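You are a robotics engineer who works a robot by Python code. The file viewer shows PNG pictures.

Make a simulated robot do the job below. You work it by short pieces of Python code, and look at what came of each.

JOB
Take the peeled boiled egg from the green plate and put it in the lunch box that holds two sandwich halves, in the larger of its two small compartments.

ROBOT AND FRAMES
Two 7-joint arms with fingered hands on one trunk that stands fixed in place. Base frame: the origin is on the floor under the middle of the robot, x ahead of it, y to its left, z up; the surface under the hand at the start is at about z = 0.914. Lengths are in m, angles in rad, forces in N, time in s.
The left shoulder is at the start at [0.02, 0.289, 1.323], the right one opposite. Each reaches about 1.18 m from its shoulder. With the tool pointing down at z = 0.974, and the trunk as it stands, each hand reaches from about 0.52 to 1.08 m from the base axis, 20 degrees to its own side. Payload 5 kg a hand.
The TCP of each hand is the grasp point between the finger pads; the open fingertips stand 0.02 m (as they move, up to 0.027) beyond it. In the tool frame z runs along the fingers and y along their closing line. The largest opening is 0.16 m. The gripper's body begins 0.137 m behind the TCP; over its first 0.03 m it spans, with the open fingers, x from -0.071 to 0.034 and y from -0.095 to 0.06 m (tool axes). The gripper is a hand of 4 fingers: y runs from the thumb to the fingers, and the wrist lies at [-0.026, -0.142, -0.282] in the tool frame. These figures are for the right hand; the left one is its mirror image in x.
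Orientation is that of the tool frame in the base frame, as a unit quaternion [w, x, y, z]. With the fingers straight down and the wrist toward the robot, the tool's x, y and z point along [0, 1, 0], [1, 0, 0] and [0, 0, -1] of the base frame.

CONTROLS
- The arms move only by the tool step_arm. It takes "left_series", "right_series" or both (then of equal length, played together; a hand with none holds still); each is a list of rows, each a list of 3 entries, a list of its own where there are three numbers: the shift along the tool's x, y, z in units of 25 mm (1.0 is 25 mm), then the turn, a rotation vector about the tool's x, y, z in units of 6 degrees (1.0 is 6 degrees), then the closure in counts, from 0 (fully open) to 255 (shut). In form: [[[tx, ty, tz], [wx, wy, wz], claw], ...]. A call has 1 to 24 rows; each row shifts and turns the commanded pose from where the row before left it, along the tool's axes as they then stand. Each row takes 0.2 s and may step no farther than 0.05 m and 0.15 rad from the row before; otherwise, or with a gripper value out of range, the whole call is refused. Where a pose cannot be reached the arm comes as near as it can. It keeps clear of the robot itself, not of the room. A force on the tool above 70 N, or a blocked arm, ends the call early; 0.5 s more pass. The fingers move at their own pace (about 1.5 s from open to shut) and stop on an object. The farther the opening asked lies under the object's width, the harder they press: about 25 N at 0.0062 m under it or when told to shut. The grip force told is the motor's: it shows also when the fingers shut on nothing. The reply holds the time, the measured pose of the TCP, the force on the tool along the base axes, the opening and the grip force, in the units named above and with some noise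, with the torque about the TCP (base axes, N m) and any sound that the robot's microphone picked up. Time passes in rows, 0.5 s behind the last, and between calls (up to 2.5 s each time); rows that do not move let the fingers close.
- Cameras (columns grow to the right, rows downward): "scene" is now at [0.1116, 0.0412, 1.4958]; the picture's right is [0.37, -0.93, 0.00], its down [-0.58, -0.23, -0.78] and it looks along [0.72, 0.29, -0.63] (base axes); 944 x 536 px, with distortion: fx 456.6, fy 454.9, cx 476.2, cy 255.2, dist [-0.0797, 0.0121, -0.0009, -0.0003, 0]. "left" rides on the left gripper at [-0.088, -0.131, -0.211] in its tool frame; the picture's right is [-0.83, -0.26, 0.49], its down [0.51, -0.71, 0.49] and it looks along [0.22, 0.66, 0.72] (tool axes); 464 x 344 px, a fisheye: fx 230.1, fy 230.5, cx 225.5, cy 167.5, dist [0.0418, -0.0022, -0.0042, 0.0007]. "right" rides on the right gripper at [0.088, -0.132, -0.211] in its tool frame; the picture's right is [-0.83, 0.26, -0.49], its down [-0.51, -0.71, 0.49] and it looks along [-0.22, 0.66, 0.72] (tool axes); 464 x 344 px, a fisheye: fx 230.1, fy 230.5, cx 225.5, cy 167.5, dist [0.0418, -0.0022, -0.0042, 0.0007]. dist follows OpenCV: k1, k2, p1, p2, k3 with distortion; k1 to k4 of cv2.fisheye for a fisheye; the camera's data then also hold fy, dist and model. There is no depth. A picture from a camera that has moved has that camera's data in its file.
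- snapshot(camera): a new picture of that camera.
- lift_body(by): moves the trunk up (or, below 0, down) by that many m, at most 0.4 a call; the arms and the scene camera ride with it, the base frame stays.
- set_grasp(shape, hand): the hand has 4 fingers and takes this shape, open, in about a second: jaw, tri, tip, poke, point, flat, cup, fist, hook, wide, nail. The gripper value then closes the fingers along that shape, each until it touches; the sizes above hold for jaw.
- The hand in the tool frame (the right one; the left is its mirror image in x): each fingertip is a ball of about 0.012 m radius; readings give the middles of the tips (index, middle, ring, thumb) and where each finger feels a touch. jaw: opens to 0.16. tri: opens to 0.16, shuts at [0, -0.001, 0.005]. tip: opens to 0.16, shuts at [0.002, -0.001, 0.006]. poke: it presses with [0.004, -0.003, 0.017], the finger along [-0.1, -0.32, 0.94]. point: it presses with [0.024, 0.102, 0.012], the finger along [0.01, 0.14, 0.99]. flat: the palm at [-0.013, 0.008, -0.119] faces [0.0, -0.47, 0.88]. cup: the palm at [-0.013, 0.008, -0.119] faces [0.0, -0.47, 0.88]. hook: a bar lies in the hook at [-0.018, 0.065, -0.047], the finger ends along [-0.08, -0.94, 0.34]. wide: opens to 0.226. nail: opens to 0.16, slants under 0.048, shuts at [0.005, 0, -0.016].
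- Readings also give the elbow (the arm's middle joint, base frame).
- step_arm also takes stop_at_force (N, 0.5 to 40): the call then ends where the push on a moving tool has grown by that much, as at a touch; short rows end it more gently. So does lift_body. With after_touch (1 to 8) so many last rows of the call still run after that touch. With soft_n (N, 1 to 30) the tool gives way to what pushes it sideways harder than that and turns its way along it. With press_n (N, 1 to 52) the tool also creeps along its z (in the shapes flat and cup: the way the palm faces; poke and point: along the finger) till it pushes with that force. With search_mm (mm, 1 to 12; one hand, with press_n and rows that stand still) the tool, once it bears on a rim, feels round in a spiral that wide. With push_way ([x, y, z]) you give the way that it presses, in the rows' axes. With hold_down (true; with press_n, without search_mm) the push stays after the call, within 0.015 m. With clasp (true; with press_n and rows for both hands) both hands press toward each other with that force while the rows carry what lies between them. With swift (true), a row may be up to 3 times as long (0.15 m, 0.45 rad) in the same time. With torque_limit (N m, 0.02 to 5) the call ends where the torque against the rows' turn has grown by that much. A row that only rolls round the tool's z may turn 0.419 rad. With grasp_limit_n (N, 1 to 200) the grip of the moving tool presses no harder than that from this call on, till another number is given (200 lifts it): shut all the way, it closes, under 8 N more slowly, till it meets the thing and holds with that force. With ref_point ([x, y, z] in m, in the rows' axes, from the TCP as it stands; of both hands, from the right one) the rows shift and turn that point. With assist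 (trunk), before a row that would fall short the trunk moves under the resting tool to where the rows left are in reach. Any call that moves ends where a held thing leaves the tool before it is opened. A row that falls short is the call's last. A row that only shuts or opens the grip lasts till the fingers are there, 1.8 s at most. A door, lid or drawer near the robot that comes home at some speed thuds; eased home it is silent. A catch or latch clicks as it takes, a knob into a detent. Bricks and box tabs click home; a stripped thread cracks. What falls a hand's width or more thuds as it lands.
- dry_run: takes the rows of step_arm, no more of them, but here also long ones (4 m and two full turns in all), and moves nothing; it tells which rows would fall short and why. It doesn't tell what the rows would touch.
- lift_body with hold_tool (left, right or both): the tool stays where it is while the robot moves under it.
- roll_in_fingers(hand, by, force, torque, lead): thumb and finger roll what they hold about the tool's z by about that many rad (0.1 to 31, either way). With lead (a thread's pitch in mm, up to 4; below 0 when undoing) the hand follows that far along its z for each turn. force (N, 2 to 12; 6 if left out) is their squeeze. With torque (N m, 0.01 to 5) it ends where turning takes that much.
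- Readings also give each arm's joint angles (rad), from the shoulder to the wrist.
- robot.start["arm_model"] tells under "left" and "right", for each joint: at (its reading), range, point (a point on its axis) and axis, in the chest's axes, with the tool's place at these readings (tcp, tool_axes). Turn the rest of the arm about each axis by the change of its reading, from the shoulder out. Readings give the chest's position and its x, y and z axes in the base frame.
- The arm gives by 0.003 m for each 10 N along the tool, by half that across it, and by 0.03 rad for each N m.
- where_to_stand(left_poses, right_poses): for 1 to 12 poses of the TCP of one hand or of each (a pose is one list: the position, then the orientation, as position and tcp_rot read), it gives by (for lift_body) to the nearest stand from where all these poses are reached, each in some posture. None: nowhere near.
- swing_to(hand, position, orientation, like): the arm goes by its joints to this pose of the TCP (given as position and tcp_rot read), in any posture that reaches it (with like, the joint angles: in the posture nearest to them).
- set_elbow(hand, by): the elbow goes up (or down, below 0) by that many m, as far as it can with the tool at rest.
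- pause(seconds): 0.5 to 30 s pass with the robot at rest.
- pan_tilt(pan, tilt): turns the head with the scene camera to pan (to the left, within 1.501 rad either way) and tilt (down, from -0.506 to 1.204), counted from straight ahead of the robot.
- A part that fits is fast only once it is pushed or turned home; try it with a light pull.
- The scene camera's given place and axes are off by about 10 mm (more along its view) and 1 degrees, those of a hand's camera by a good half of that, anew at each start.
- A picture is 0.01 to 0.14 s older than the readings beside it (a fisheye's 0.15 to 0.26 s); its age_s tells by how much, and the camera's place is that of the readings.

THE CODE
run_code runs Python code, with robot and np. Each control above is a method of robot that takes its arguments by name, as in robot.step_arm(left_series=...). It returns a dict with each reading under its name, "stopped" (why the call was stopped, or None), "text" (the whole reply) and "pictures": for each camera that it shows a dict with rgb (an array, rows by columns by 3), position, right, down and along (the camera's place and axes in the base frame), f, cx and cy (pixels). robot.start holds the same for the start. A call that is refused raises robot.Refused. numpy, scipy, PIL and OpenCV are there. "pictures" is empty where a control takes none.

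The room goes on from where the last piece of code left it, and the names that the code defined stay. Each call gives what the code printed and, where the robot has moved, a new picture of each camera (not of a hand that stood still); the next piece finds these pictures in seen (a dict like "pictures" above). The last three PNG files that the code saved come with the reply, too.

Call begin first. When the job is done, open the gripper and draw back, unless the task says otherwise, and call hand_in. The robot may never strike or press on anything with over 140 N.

Request:
begin()

```text
The code runs in /workdir/runs/start0.
time: 0.0
left_position: [0.5247, 0.6443, 1.2181]
left_tcp_rot: [0.001, 0.707, 0.707, -0.001]
left_contact_force: [-0.4, 0.1, 0.2]
left_moment: [-0.02, -0.02, 0.03]
left_finger_gap: 0.1598
left_finger_force: 0.0
left_shape: jaw
left_fingertips: [[-0.0108, 0.091, 0.0053], [0.0198, 0.0918, 0.0066], [0.048, 0.0931, -0.0001], [0.0002, -0.0932, 0.0024]]
left_joint angles: [2.578, -0.021, -1.093, 1.93, -1.777, 1.023, 1.377]
left_elbow: [0.275, 0.3095, 1.6922]
right_position: [0.6791, 0.1392, 1.1193]
right_tcp_rot: [0.0, 0.707, 0.708, -0.001]
right_contact_force: [1.1, 1.1, 1.0]
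right_moment: [-0.02, -0.02, 0.01]
right_finger_gap: 0.1596
right_finger_force: 0.0
right_shape: jaw
right_fingertips: [[0.0109, 0.0914, 0.0051], [-0.0184, 0.092, 0.0058], [-0.0482, 0.093, -0.0004], [-0.0003, -0.0933, 0.0021]]
right_joint angles: [2.171, -0.009, 1.065, 1.602, 1.496, 1.066, -1.496]
right_elbow: [0.397, -0.2545, 1.5627]
trunk travel left (down, up): [-0.325, 0.365]
chest position: [0.009, 0.0054, 1.3221]
chest axes: [[1.0, 0.0, -0.0071], [0.0, 1.0, -0.0034], [0.0071, 0.0034, 1.0]]
head pan, tilt: [0.377, 0.67]
at 0 s; pictures: scene, right, left
```

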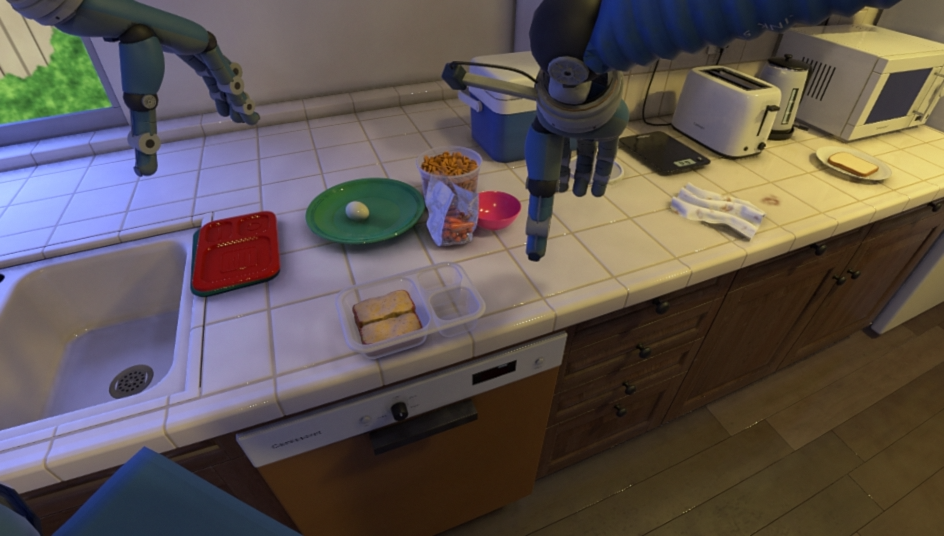

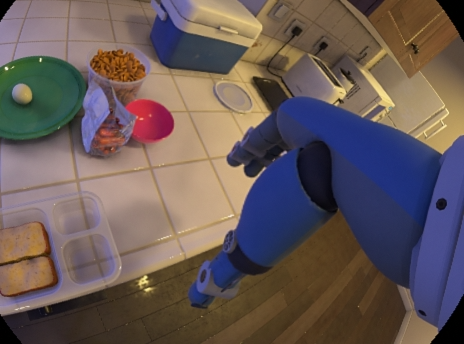

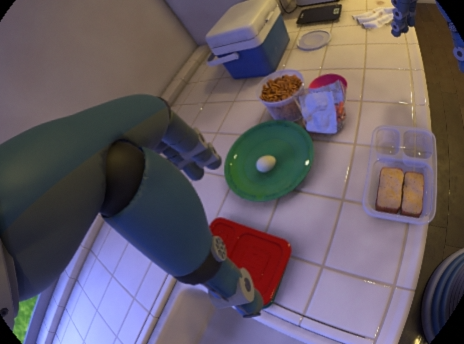

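```python
import numpy as np, cv2
from PIL import Image
print(robot.start.keys())
P=robot.start['pictures']
for k,v in P.items():
    print(k,{a:(b if a!='rgb' else b.shape) for a,b in v.items()})
print(robot.start['arm_model'])
def crop(p,box,s,name):
    im=Image.fromarray(p['rgb']).crop(box)
    im=im.resize((im.width*s,im.height*s),Image.BICUBIC); im.save(name)
crop(P['scene'],(280,130,540,380),4,'a.png')
crop(P['right'],(0,30,200,310),4,'b.png')
crop(P['left'],(200,50,464,250),4,'c.png')
```

```text
dict_keys(['stopped', 'text', 'time', 'left_position', 'left_tcp_rot', 'left_contact_force', 'left_moment', 'left_finger_gap', 'left_finger_force', 'left_shape', 'left_fingertips', 'left_joint angles', 'left_elbow', 'right_position', 'right_tcp_rot', 'right_contact_force', 'right_moment', 'right_finger_gap', 'right_finger_force', 'right_shape', 'right_fingertips', 'right_joint angles', 'right_elbow', 'trunk travel left (down, up)', 'chest position', 'chest axes', 'head pan, tilt', 'pictures', 'arm_model'])
scene {'position': array([0.1116, 0.0412, 1.4958]), 'right': array([ 3.681e-01, -9.298e-01,  6.000e-04]), 'down': array([-0.5831, -0.2313, -0.7787]), 'along': array([ 0.7242,  0.2863, -0.6273]), 'f': 456.6, 'cx': 476.2, 'cy': 255.2, 'fy': 454.9, 'dist': array([-0.0797,  0.0121, -0.0009, -0.0003,  0.    ]), 'model': 'radial', 'age_s': 0.054, 'rgb': (536, 944, 3)}
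right {'position': array([0.5476, 0.2262, 1.3306]), 'right': array([ 0.2586, -0.835 ,  0.4858]), 'down': array([-0.7105, -0.5051, -0.49  ]), 'along': array([ 0.6545, -0.2185, -0.7239]), 'f': 230.1, 'cx': 225.5, 'cy': 167.5, 'fy': 230.5, 'dist': array([ 0.0418, -0.0022, -0.0042,  0.0007]), 'model': 'fisheye', 'age_s': 0.216, 'rgb': (344, 464, 3)}
left {'position': array([0.393 , 0.557 , 1.4296]), 'right': array([-0.2589, -0.8358, -0.4843]), 'down': array([-0.7096,  0.5047, -0.4917]), 'along': array([ 0.6554,  0.2163, -0.7237]), 'f': 230.1, 'cx': 225.5, 'cy': 167.5, 'fy': 230.5, 'dist': array([ 0.0418, -0.0022, -0.0042,  0.0007]), 'model': 'fisheye', 'age_s': 0.19, 'rgb': (344, 464, 3)}
{'left': {'at': [2.57698, -0.02164, -1.09258, 1.93016, -1.77675, 1.02241, 1.37672], 'range': [[-1.15192, 2.96706], [-0.40143, 2.56563], [-2.56563, 2.56563], [0.03491, 2.51327], [-2.86234, 2.86234], [-2.00713, 2.00713], [-3.00197, 3.00197]], 'point': [[0.0106, 0.2037, 0.0017], [0.0106, 0.2845, 0.002], [0.0816, 0.2812, 0.1158], [0.261, 0.3043, 0.3736], [0.308, 0.4253, 0.3312], [0.3611, 0.6612, 0.1886], [0.3948, 0.6614, 0.1452]], 'axis': [[0.0, -1.0, -0.0034], [-0.8486, -0.0018, 0.5291], [-0.529, 0.0246, -0.8483], [-0.7481, 0.4585, 0.4797], [-0.1892, -0.8403, 0.5081], [-0.7756, -0.1895, -0.6021], [-0.6125, -0.0045, 0.7904]], 'slides': [False, False, False, False, False, False, False], 'tcp': [0.5074, 0.6364, -0.0915], 'tool_axes': [[0.0, 1.0, 0.0056], [0.9999, 0.0, 0.0135], [0.0135, 0.0056, -0.9999]]}, 'right': {'at': [2.17136, -0.00942, 1.0643, 1.60169, 1.49505, 1.06552, -1.4961], 'range': [[-1.15192, 2.96706], [-0.40143, 2.56563], [-2.56563, 2.56563], [0.03491, 2.51327], [-2.86234, 2.86234], [-2.00713, 2.00713], [-3.00197, 3.00197]], 'point': [[0.0106, -0.2128, 0.0003], [0.0106, -0.2936, 0.0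], [0.1207, -0.2926, 0.0766], [0.3871, -0.26, 0.2415], [0.4481, -0.1431, 0.2057], [0.5168, 0.1025, 0.0886], [0.5505, 0.1028, 0.0451]], 'axis': [[0.0, -1.0, -0.0034], [0.571, 0.0028, -0.8209], [0.8209, 0.0074, 0.571], [-0.5031, 0.4826, 0.7169], [0.2447, 0.8751, -0.4174], [-0.7884, -0.071, -0.6111], [0.6123, 0.0048, -0.7906]], 'slides': [False, False, False, False, False, False, False], 'tcp': [0.663, 0.1306, -0.1913], 'tool_axes': [[-0.0001, 1.0, 0.006], [0.9999, 0.0, 0.0132], [0.0132, 0.006, -0.9999]]}}
at 0 s; pictures: a.png, b.png, c.png
```

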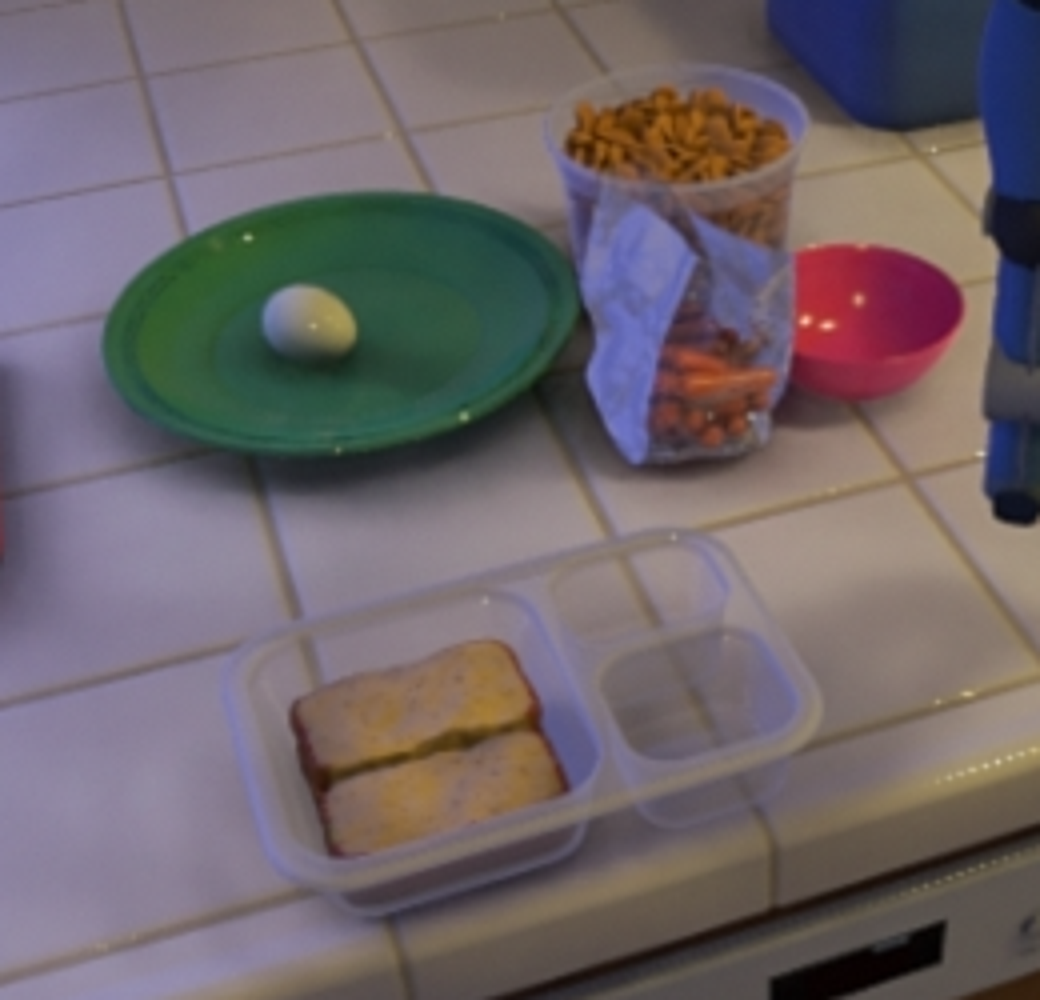

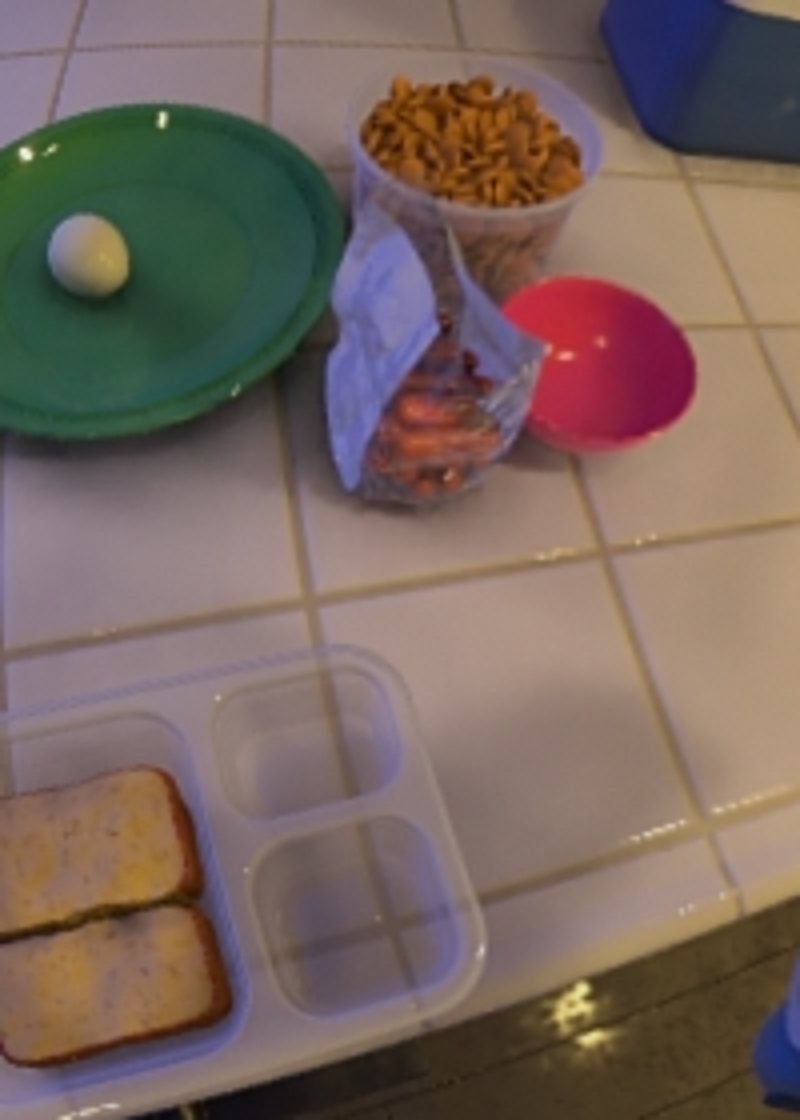

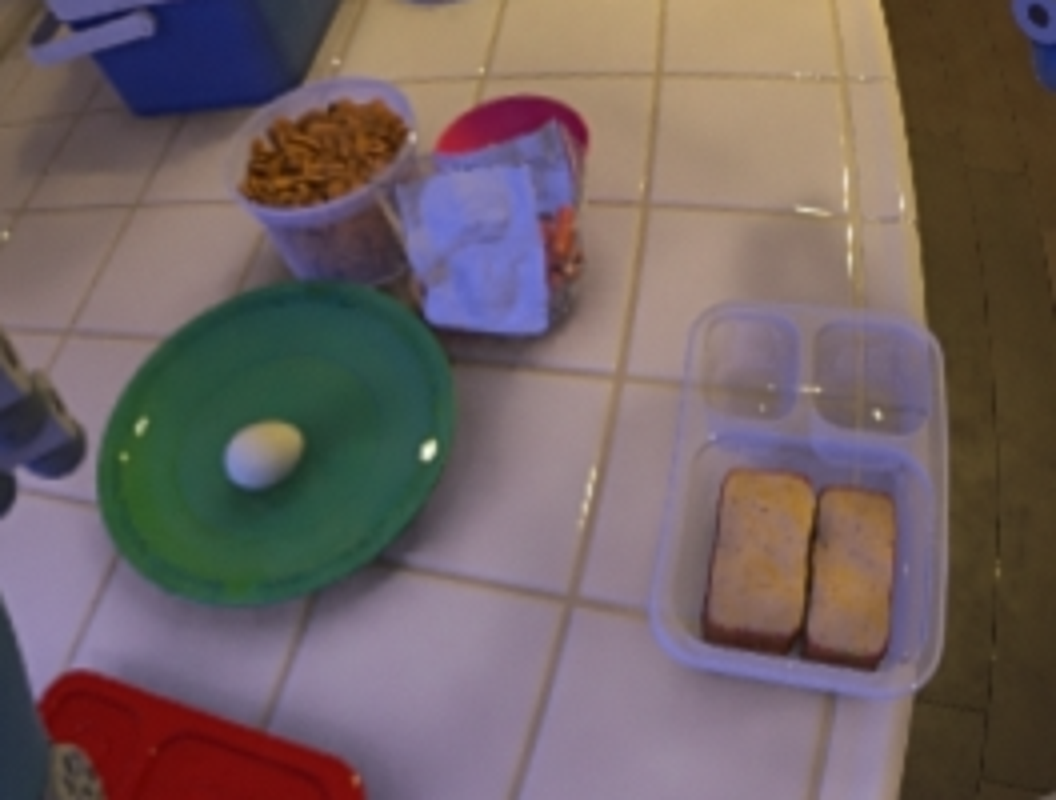

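```python
def Kd(p):
    return np.array([[p['f'],0,p['cx']],[0,p['fy'],p['cy']],[0,0,1]],float), np.array(p['dist'],float)
def Rm(p): return np.array([p['right'],p['down'],p['along']],float).T
def ray(p,uv):
    K,d=Kd(p); x=np.array([[uv]],float)
    n=(cv2.fisheye.undistortPoints(x,K,d) if p['model']=='fisheye' else cv2.undistortPoints(x,K,d))[0,0]
    v=Rm(p)@np.array([n[0],n[1],1]); return np.array(p['position'],float),v/np.linalg.norm(v)
def proj(p,X):
    K,d=Kd(p); X=np.atleast_2d(X); c=(X-np.array(p['position']))@Rm(p)
    if p['model']=='fisheye':
        r=np.hypot(c[:,0],c[:,1])+1e-12; th=np.arctan2(r,c[:,2]); td=th*(1+d[0]*th**2+d[1]*th**4+d[2]*th**6+d[3]*th**8)
        return np.c_[K[0,0]*td*c[:,0]/r+K[0,2],K[1,1]*td*c[:,1]/r+K[1,2]]
    return cv2.projectPoints(c.reshape(-1,1,3),np.zeros(3),np.zeros(3),K,d)[0].reshape(-1,2)
def onz(p,uv,z):
    o,v=ray(p,uv); return o+v*(z-o[2])/v[2]
def tri(obs):
    A=np.zeros((3,3));b=np.zeros(3);rs=[ray(p,uv) for p,uv in obs]
    for o,v in rs:
        M=np.eye(3)-np.outer(v,v);A+=M;b+=M@o
    X=np.linalg.solve(A,b)
    return X.round(4),[round(float(np.linalg.norm(np.cross(X-o,v))),4) for o,v in rs]
def ortho(p,c,half,z,res=0.0005):
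    n=int(2*half/res); ii,jj=np.mgrid[0:n,0:n]
    X=np.c_[(c[0]+half-ii*res).ravel(),(c[1]+half-jj*res).ravel(),np.full(n*n,z)]
    uv=proj(p,X).astype(np.float32).reshape(n,n,2)
    im=cv2.remap(np.ascontiguousarray(p['rgb']),uv[...,0],uv[...,1],cv2.INTER_CUBIC)
    for g in np.arange(np.ceil((c[0]-half)/0.05)*0.05,c[0]+half,0.05):
        i=int(round((c[0]+half-g)/res)); cv2.line(im,(0,i),(12,i),(255,255,0),1); cv2.putText(im,'%.2f'%g,(14,i+4),0,0.4,(255,255,0))
    for g in np.arange(np.ceil((c[1]-half)/0.05)*0.05,c[1]+half,0.05):
        j=int(round((c[1]+half-g)/res)); cv2.line(im,(j,0),(j,12),(255,255,0),1); cv2.putText(im,'%.2f'%g,(j-14,24),0,0.4,(255,255,0))
    return im
S=lambda u,v:(280+u/4-0.5,130+v/4-0.5)
Rr=lambda u,v:(u/4-0.5,30+v/4-0.5)
L=lambda u,v:(200+u/4-0.5,50+v/4-0.5)
print('egg',tri([(P['scene'],S(309,324)),(P['right'],Rr(88,255)),(P['left'],L(264,455))]))
print('near comp',tri([(P['scene'],S(698,695)),(P['right'],Rr(355,915)),(P['left'],L(873,378))]))
print('far comp',tri([(P['scene'],S(638,590)),(P['right'],Rr(307,745)),(P['left'],L(750,367))]))
print('tub top',tri([(P['scene'],S(677,127)),(P['right'],Rr(474,135)),(P['left'],L(322,150))]))
print('bag top',tri([(P['scene'],S(697,258)),(P['right'],Rr(438,325)),(P['left'],L(528,167))]))
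print('tile',tri([(P['scene'],S(910,476)),(P['right'],Rr(603,550)),(P['left'],L(643,205))]))
Image.fromarray(np.hstack([ortho(P[k],(0.55,0.33),0.15,0.965) for k in P])).save('a.png')
Image.fromarray(np.hstack([ortho(P[k],(0.8,0.42),0.15,0.945) for k in P])).save('b.png')
```

```text
egg (array([0.7797, 0.5896, 0.9456]), [0.0106, 0.0037, 0.0086])
near comp (array([0.5838, 0.2659, 0.9708]), [0.0037, 0.0039, 0.0062])
far comp (array([0.6328, 0.3163, 0.9684]), [0.0054, 0.0039, 0.006])
tub top (array([0.9383, 0.4403, 1.0141]), [0.0124, 0.0047, 0.0078])
bag top (array([0.7881, 0.3578, 1.0377]), [0.0065, 0.0014, 0.0054])
tile (array([0.8152, 0.2558, 0.9159]), [0.0067, 0.0015, 0.0053])
at 0 s; pictures: a.png, b.png
```

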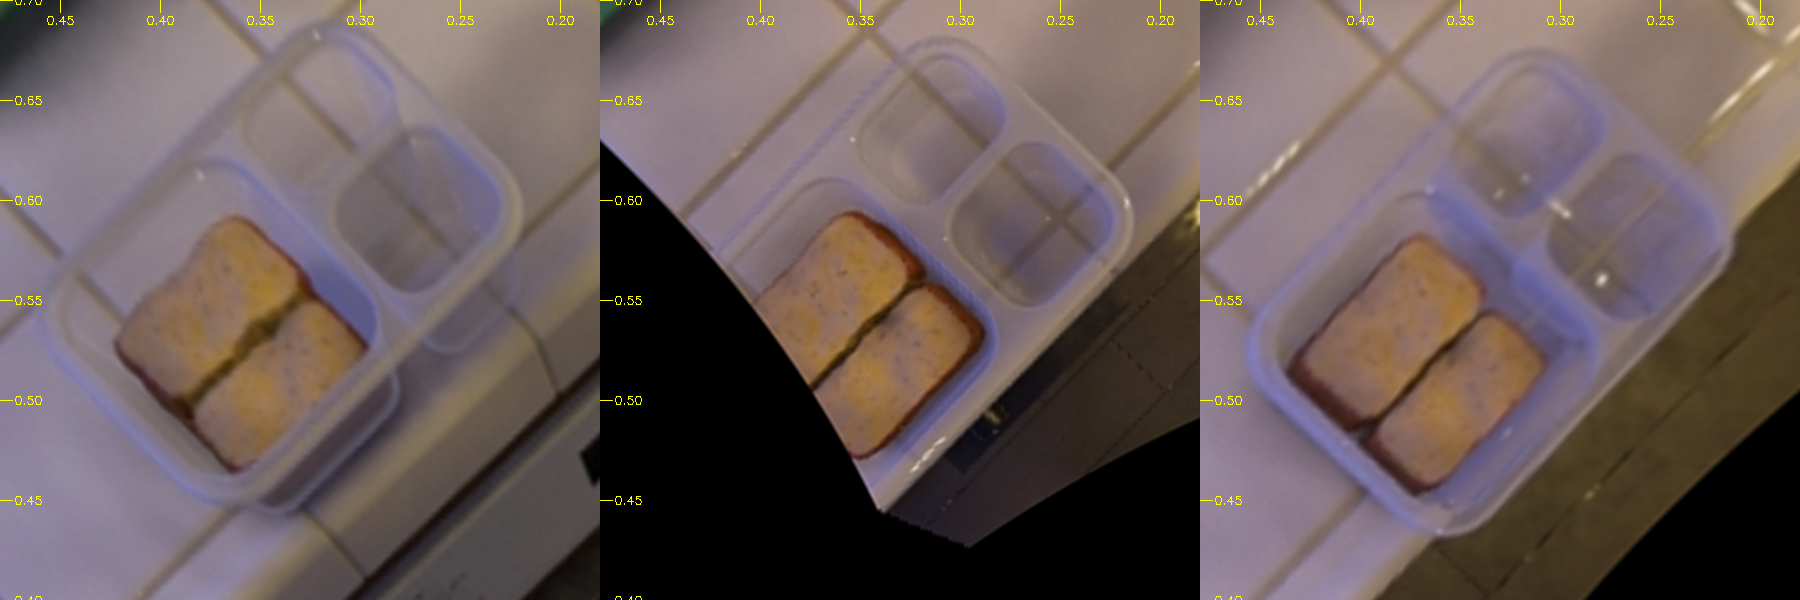

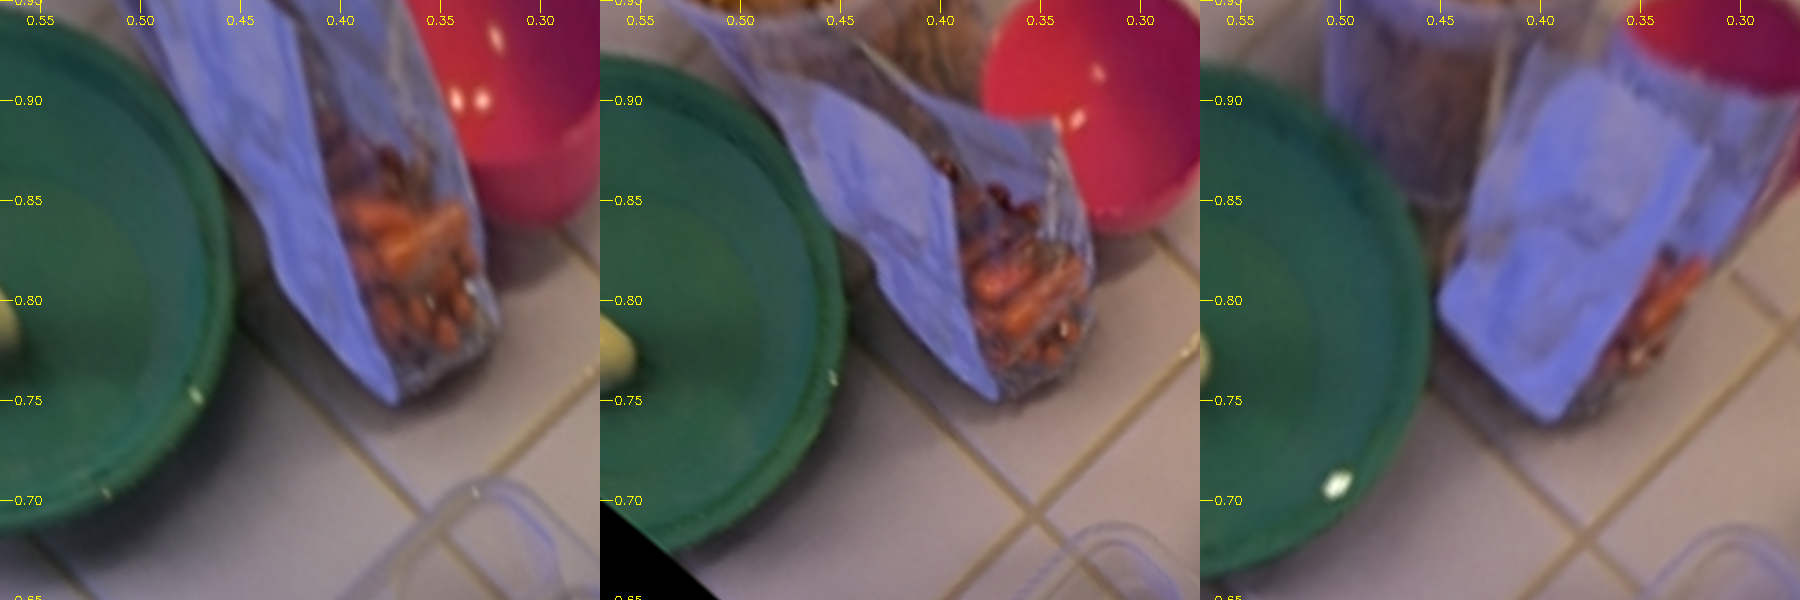

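```python
from scipy.spatial.transform import Rotation as Rot, Slerp
st=dict(robot.start)
def q2R(q): return Rot.from_quat([q[1],q[2],q[3],q[0]])
def R2q(R): q=R.as_quat(); return [q[3],q[0],q[1],q[2]]
R0=Rot.from_matrix(np.array([[0,1,0],[1,0,0],[0,0,-1]]).T)
def Ryaw(deg): return Rot.from_euler('z',deg,degrees=True)*R0
claw={'left':0,'right':0}
def pose(h): return np.array(st[h+'_position']),q2R(st[h+'_tcp_rot'])
def rows_to(h,p,R=None,step=0.025,rstep=0.1,c=None,start=None):
    p0,Ra=start if start else pose(h)
    R=Ra if R is None else R; p=np.array(p,float)
    n=int(max(1,np.ceil(np.linalg.norm(p-p0)/step),np.ceil((Ra.inv()*R).magnitude()/rstep)))
    n=min(n,24)
    rv=(Ra.inv()*R).as_rotvec()/n; rows=[]; Rc=Ra
    for i in range(n):
        rows.append([(Rc.inv().apply((p-p0)/n)/0.025).tolist(),(rv/np.radians(6)).tolist(),int(claw[h] if c is None else c)])
        Rc=Rc*Rot.from_rotvec(rv)
    return rows
def show(r,h):
    print(h,'t',r['time'],'stopped',r['stopped'],'p',r[h+'_position'],'q',r[h+'_tcp_rot'],'F',r[h+'_contact_force'],'gap',r[h+'_finger_gap'],'grip',r[h+'_finger_force'])
def upd(r):
    st.update(r); return r
def move(h,p,R=None,step=0.025,rstep=0.1,c=None,**kw):
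    rows=rows_to(h,p,R,step,rstep,c)
    if c is not None: claw[h]=c
    r=upd(robot.step_arm(**{h+'_series':rows},**kw)); show(r,h); return r
print(robot.dry_run(right_series=rows_to('right',[0.62,-0.05,1.17]))['text'])
r=move('right',[0.62,-0.05,1.17],R0)
r=upd(robot.set_grasp(shape='tip',hand='left')); print(r['text'])
print(robot.dry_run(left_series=rows_to('left',[0.74,0.60,1.12]))['text'])
r=move('left',[0.74,0.60,1.12],R0)
print(r['text'])
Image.fromarray(np.hstack([ortho(P[k],(0.78,0.59),0.06,0.945,0.00025) for k in P])).save('b.png')
```

```text
every row is in reach
right fingertips at the last pose, as now bent (base frame): [[0.709, -0.041, 1.167], [0.71, -0.071, 1.166], [0.711, -0.1, 1.172], [0.525, -0.052, 1.169]]
right t 3.4 stopped None p [0.6178, -0.0535, 1.1711] q [0.0, 0.707, 0.708, -0.001] F [-1.5, -0.2, -0.2] gap 0.1596 grip 0.0
time: 4.2
left_position: [0.5243, 0.6439, 1.2183]
left_tcp_rot: [0.0, 0.707, 0.707, -0.001]
left_contact_force: [-0.1, -0.4, 0.4]
left_moment: [0.01, 0.0, 0.03]
left_finger_gap: 0.1541
left_finger_force: 0.0
left_shape: tip
left_fingertips: [[-0.0022, 0.0876, 0.0051], [0.0173, -0.0053, -0.0682], [0.0449, -0.0115, -0.0789], [0.0002, -0.0932, 0.0024]]
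left_joint angles: [2.574, -0.017, -1.093, 1.927, -1.777, 1.023, 1.379]
left_elbow: [0.2724, 0.3121, 1.6949]
right_position: [0.618, -0.0538, 1.1713]
right_tcp_rot: [0.0, 0.707, 0.708, -0.001]
right_contact_force: [-0.5, 0.4, -0.4]
right_moment: [0.0, 0.0, -0.02]
right_finger_gap: 0.1596
right_finger_force: 0.0
right_shape: jaw
right_fingertips: [[0.0109, 0.0914, 0.0051], [-0.0184, 0.092, 0.0058], [-0.0482, 0.093, -0.0004], [-0.0003, -0.0933, 0.0021]]
right_joint angles: [2.374, 0.408, 0.993, 2.039, 1.461, 1.049, -1.522]
right_elbow: [0.3274, -0.4388, 1.6158]
trunk travel left (down, up): [-0.325, 0.365]
chest position: [0.0087, 0.0022, 1.322]
chest axes: [[1.0, 0.0, -0.0064], [0.0, 1.0, -0.0019], [0.0064, 0.0019, 1.0]]
head pan, tilt: [0.377, 0.67]
every row is in reach
left fingertips at the last pose, as now bent (base frame): [[0.827, 0.598, 1.117], [0.734, 0.616, 1.19], [0.727, 0.644, 1.201], [0.646, 0.599, 1.119]]
left t 7.0 stopped None p [0.7399, 0.6004, 1.1204] q [-0.001, 0.707, 0.707, -0.002] F [0.8, 0.7, 0.0] gap 0.1542 grip 0.1
time: 7.0
left_position: [0.7399, 0.6004, 1.1204]
left_tcp_rot: [-0.001, 0.707, 0.707, -0.002]
left_contact_force: [0.8, 0.7, 0.0]
left_moment: [-0.01, -0.05, -0.02]
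left_finger_gap: 0.1542
left_finger_force: 0.1
left_shape: tip
left_fingertips: [[-0.0022, 0.0876, 0.0051], [0.0158, -0.0059, -0.0726], [0.0447, -0.0117, -0.0867], [0.0002, -0.0932, 0.0024]]
left_joint angles: [2.246, -0.01, -0.871, 1.543, -1.627, 0.873, 1.639]
left_elbow: [0.3833, 0.3099, 1.5842]
right_position: [0.6174, -0.0537, 1.1723]
right_tcp_rot: [0.0, 0.707, 0.708, -0.001]
right_contact_force: [0.8, 0.4, 0.4]
right_moment: [0.02, 0.03, 0.02]
right_finger_gap: 0.1596
right_finger_force: 0.0
right_shape: jaw
right_fingertips: [[0.0109, 0.0914, 0.0051], [-0.0184, 0.092, 0.0058], [-0.0482, 0.093, -0.0004], [-0.0003, -0.0933, 0.0021]]
right_joint angles: [2.379, 0.408, 0.995, 2.044, 1.461, 1.049, -1.518]
right_elbow: [0.3246, -0.4429, 1.6167]
left joints allow a turn about the tool's z of: [1.396, -0.873]
trunk travel left (down, up): [-0.325, 0.365]
chest position: [0.0097, 0.0017, 1.3227]
chest axes: [[1.0, 0.0, -0.0074], [0.0, 1.0, -0.0017], [0.0074, 0.0017, 1.0]]
head pan, tilt: [0.377, 0.67]
at 7 s; pictures: scene, right, left, b.png
```

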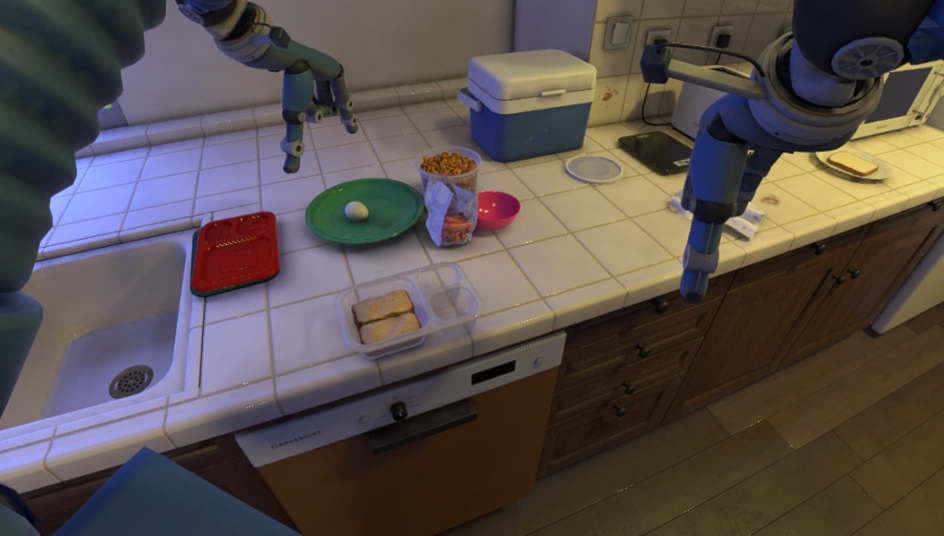

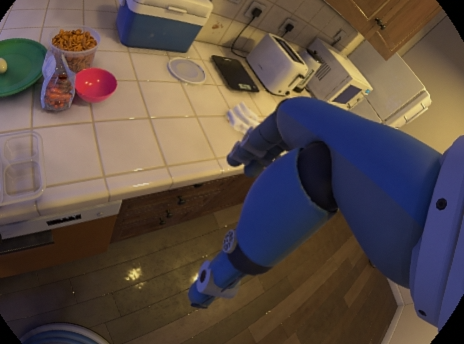

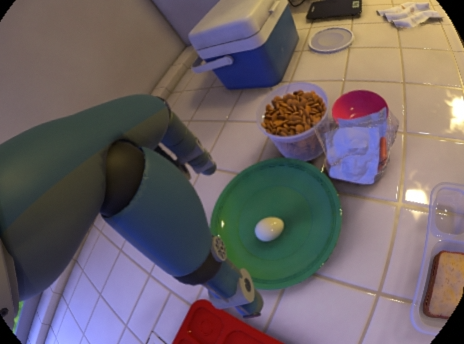

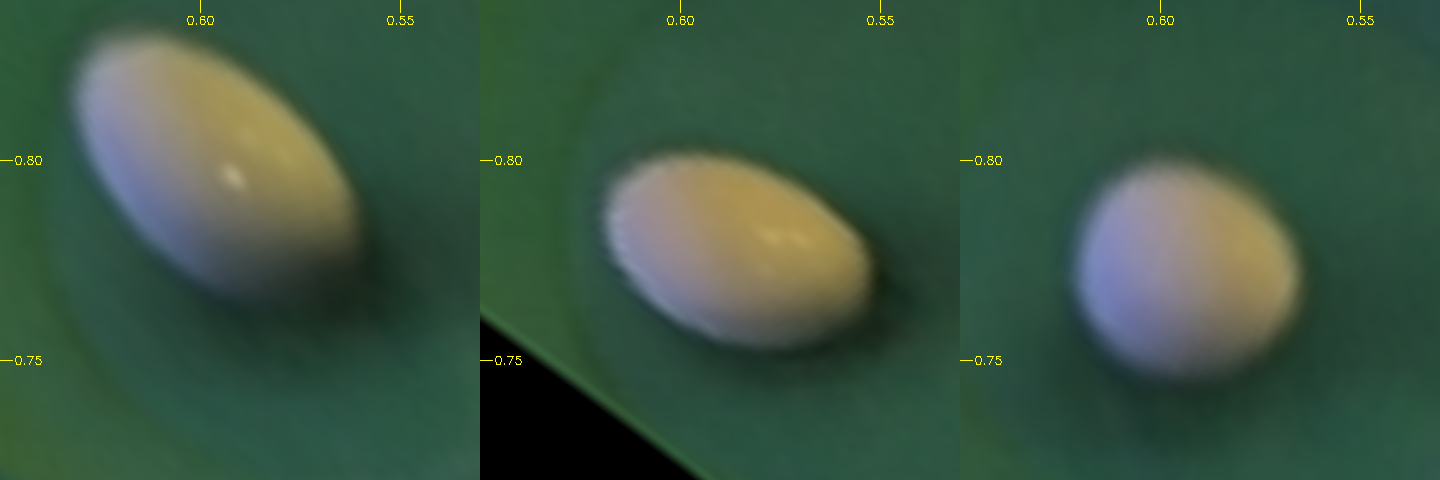

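```python
views=[dict(P['left'],tp=np.array(robot.start['left_position']),tR=q2R(robot.start['left_tcp_rot']))]
scenes=[P['scene'],seen['scene']]
def snap(cam='left'):
    r=robot.snapshot(camera=cam); p=dict(r['pictures'][cam])
    if 'left_position' in r: upd(r)
    p['tp'],p['tR']=pose('left'); return p
views.append(snap())
for p,y in [((0.78,0.66,1.06),0),((0.78,0.60,1.08),35),((0.76,0.62,1.08),-35),((0.68,0.62,1.04),0)]:
    move('left',p,Ryaw(y)); robot.pause(seconds=0.6); views.append(snap())
Image.fromarray(np.vstack([np.hstack([v['rgb'] for v in views[i:i+3]]) for i in (0,3)])).save('a.png')
a=[np.array(Image.fromarray(s['rgb']).crop((320,240,510,380)).resize((760,560),Image.BICUBIC)) for s in scenes]
Image.fromarray(np.hstack(a)).save('b.png')
print(scenes[1]['position'],scenes[1]['along'])
```

```text
left t 9.4 stopped None p [0.7805, 0.6604, 1.061] q [0.004, 0.707, 0.707, 0.003] F [0.2, 0.0, -0.3] gap 0.1542 grip 0.1
left t 12.7 stopped None p [0.78, 0.5983, 1.0807] q [-0.003, 0.461, 0.887, 0.003] F [-0.2, -0.9, -0.8] gap 0.1542 grip 0.0
left t 16.3 stopped None p [0.7586, 0.6205, 1.0806] q [-0.003, 0.888, 0.46, -0.002] F [0.8, -0.2, -0.7] gap 0.1542 grip 0.1
left t 18.8 stopped None p [0.681, 0.6192, 1.0397] q [0.006, 0.704, 0.71, 0.0] F [-0.1, -0.4, 0.3] gap 0.1542 grip 0.1
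[0.1121 0.0387 1.4958] [ 0.724   0.2874 -0.6271]
at 19 s; pictures: scene, left, a.png, b.png
```

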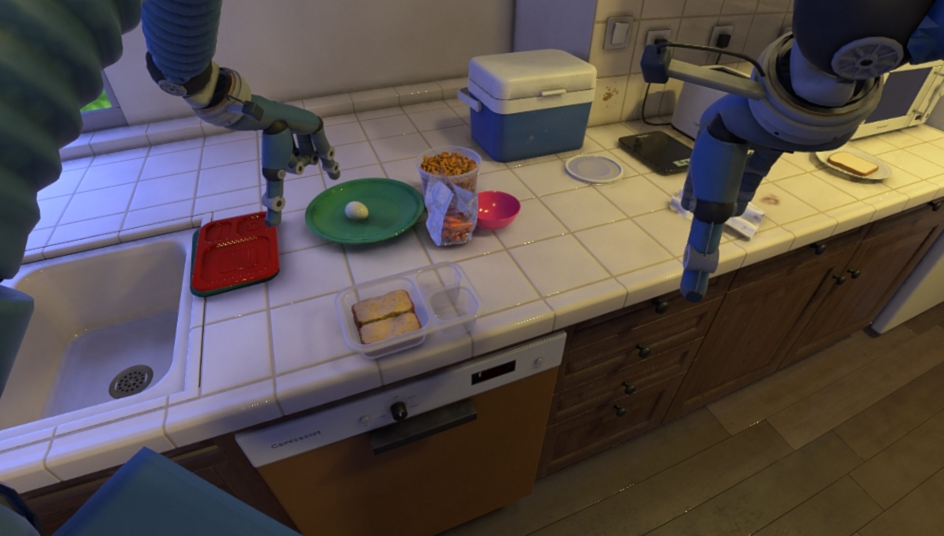

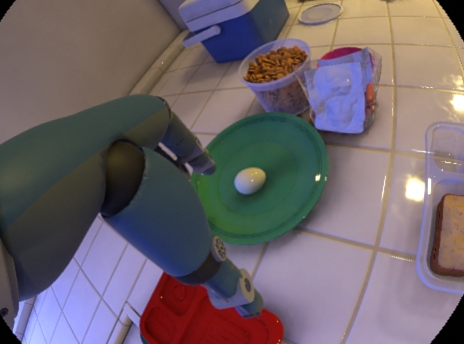

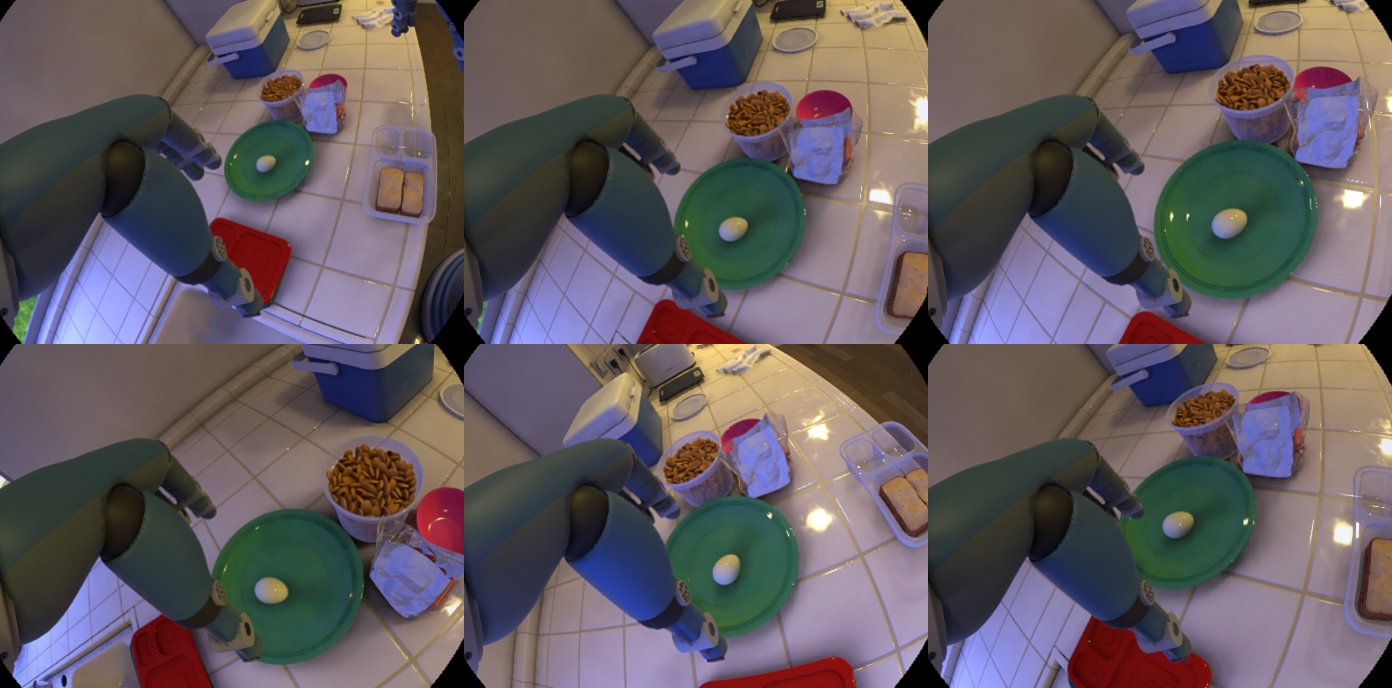

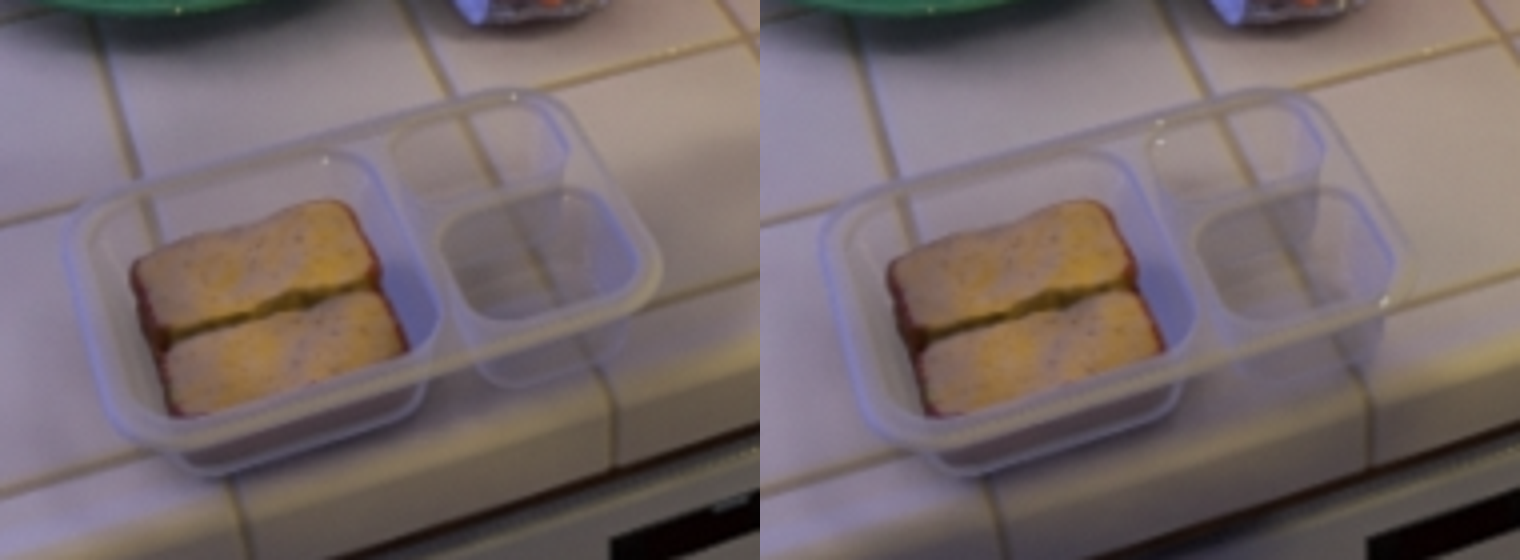

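```python
move('left',(0.66,0.55,1.13),Ryaw(0))
bviews=[]
print(robot.dry_run(left_series=rows_to('left',[0.584,0.30,1.10]))['text'])
for p,y in [((0.60,0.38,1.10),0),((0.584,0.30,1.06),0),((0.584,0.266,1.08),30),((0.58,0.30,1.08),-30)]:
    move('left',p,Ryaw(y)); robot.pause(seconds=0.6); bviews.append(snap())
Image.fromarray(np.vstack([np.hstack([v['rgb'] for v in bviews[i:i+2]]) for i in (0,2)])).resize((1856,1376),Image.BICUBIC).save('a.png')
```

```text
left t 21.0 stopped None p [0.6595, 0.5499, 1.1291] q [-0.002, 0.708, 0.707, 0.0] F [-0.2, 0.0, 0.8] gap 0.1542 grip 0.1
every row is in reach
left fingertips at the last pose, as now bent (base frame): [[0.672, 0.3, 1.095], [0.578, 0.317, 1.173], [0.573, 0.346, 1.187], [0.491, 0.302, 1.098]]
left t 24.0 stopped None p [0.5999, 0.3804, 1.0995] q [-0.001, 0.709, 0.706, -0.002] F [-0.1, 0.9, -0.2] gap 0.1542 grip 0.0
left t 26.1 stopped None p [0.5836, 0.2999, 1.0596] q [0.001, 0.708, 0.706, 0.002] F [0.7, 0.1, 0.2] gap 0.1542 grip 0.0
left t 32.1 stopped None p [0.5842, 0.2653, 1.0804] q [0.001, 0.497, 0.868, 0.0] F [-0.9, -0.1, 0.1] gap 0.1542 grip 0.1
left t 35.7 stopped None p [0.5806, 0.3019, 1.0811] q [-0.002, 0.868, 0.497, -0.004] F [1.2, -0.1, 0.4] gap 0.1542 grip 0.0
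at 36 s; pictures: scene, left, a.png
```

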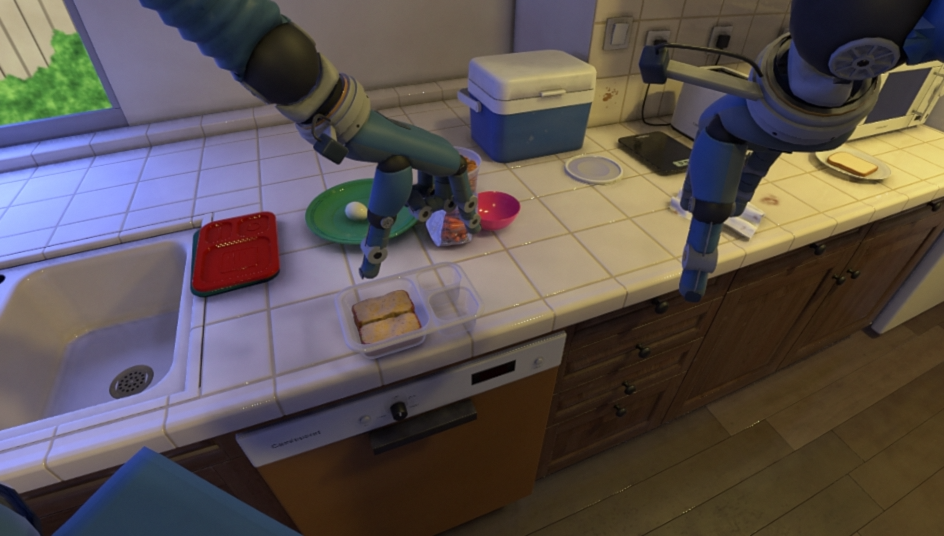

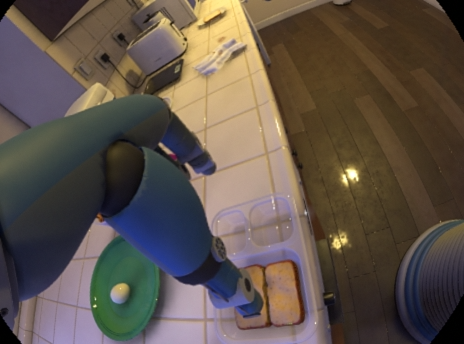

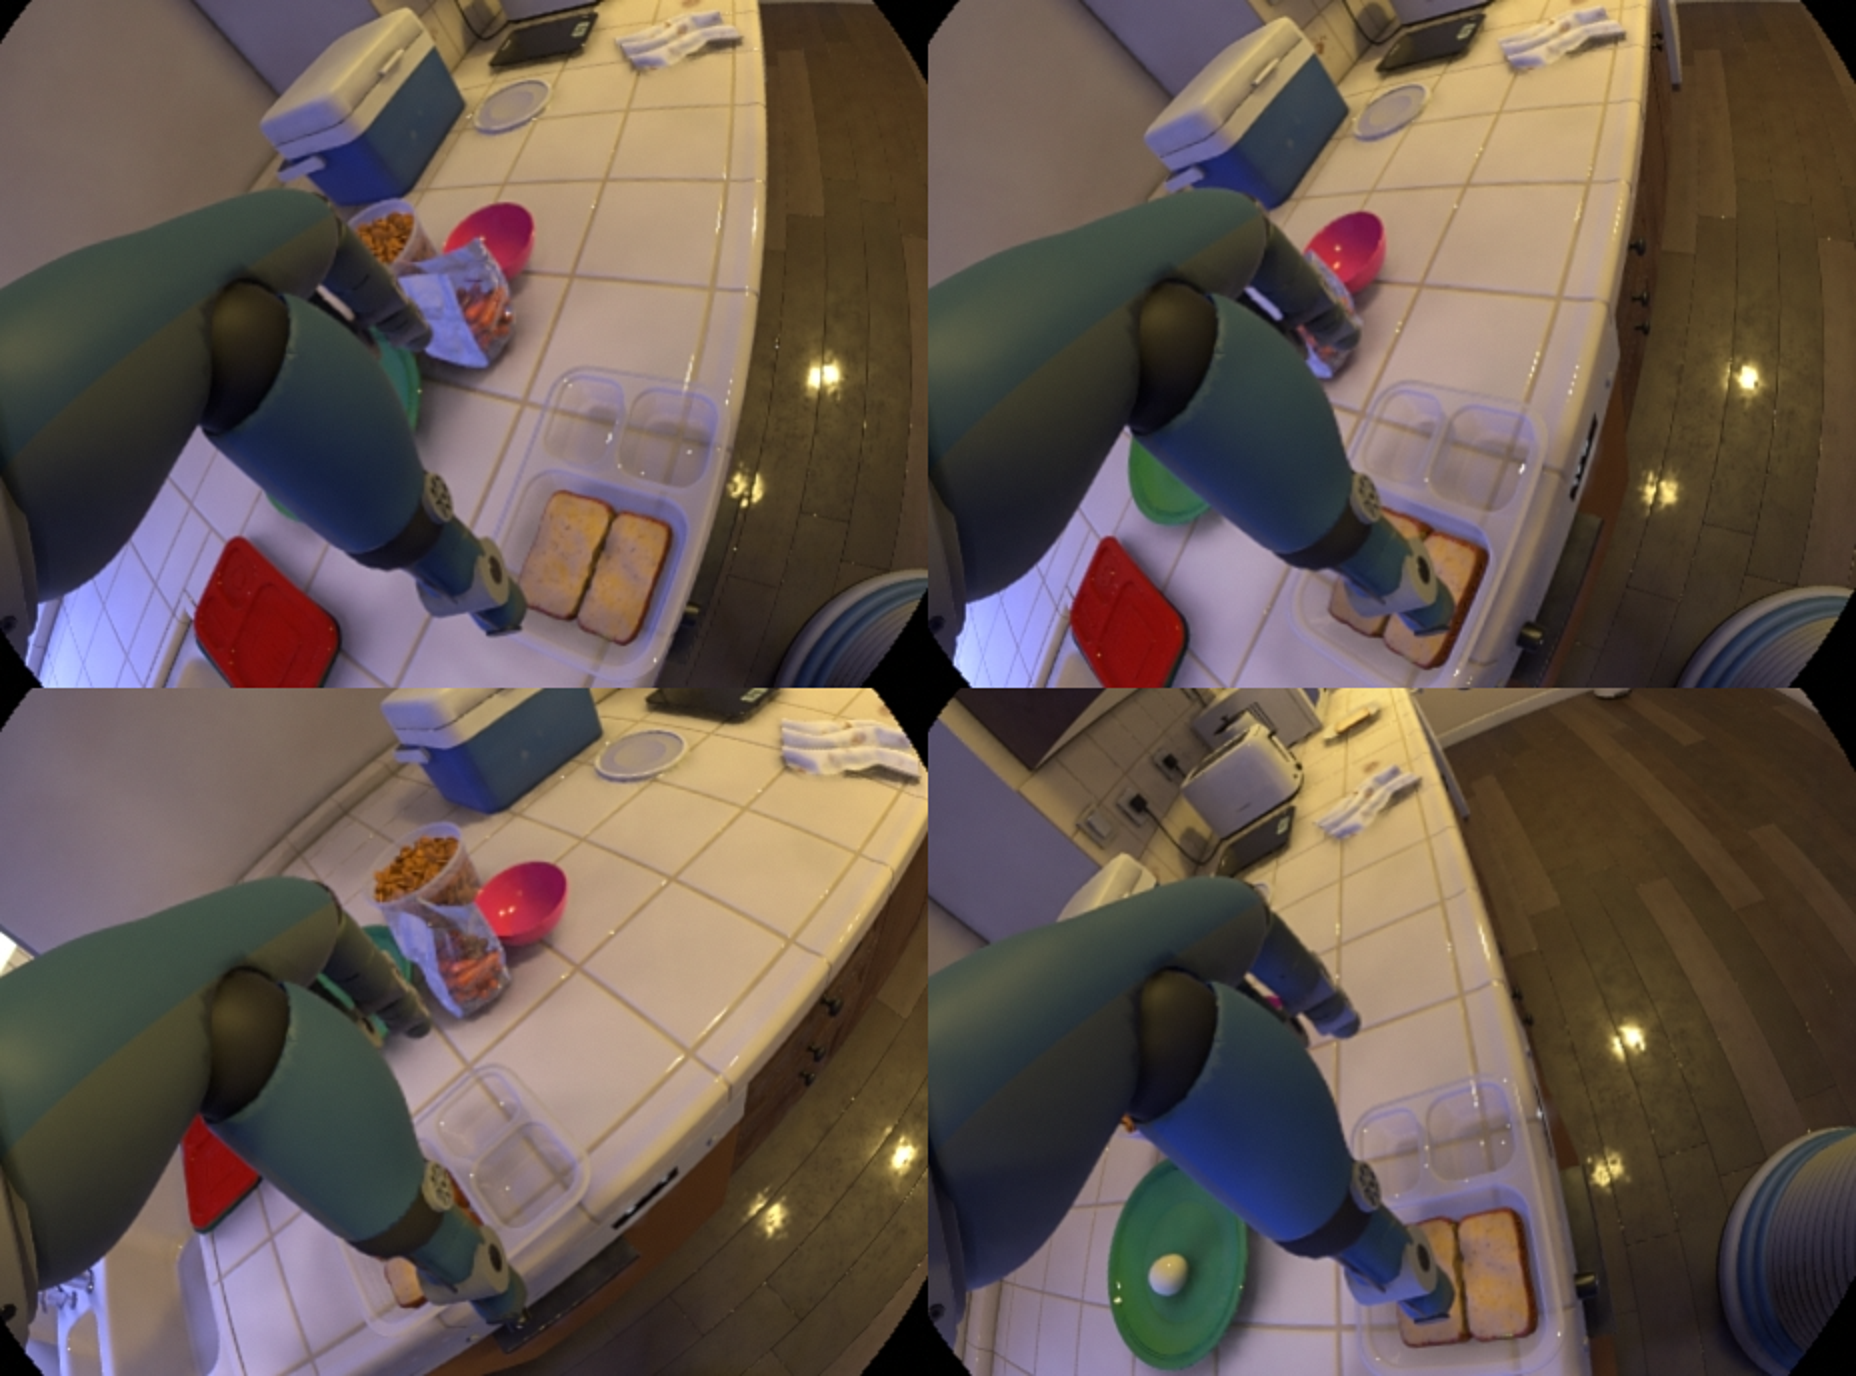

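```python
allv=views+bviews
ims=[ortho(v,(0.75,0.40),0.35,0.914,0.0012) for v in allv]
Image.fromarray(np.vstack([np.hstack(ims[i:i+3]) for i in (0,3)])).save('a.png')
Image.fromarray(np.vstack([np.hstack(ims[i:i+2]) for i in (6,8)])).save('b.png')
Image.fromarray(ortho(scenes[1],(0.75,0.40),0.45,0.914,0.001)).save('c.png')
```

```text
at 36 s; pictures: a.png, b.png, c.png
```

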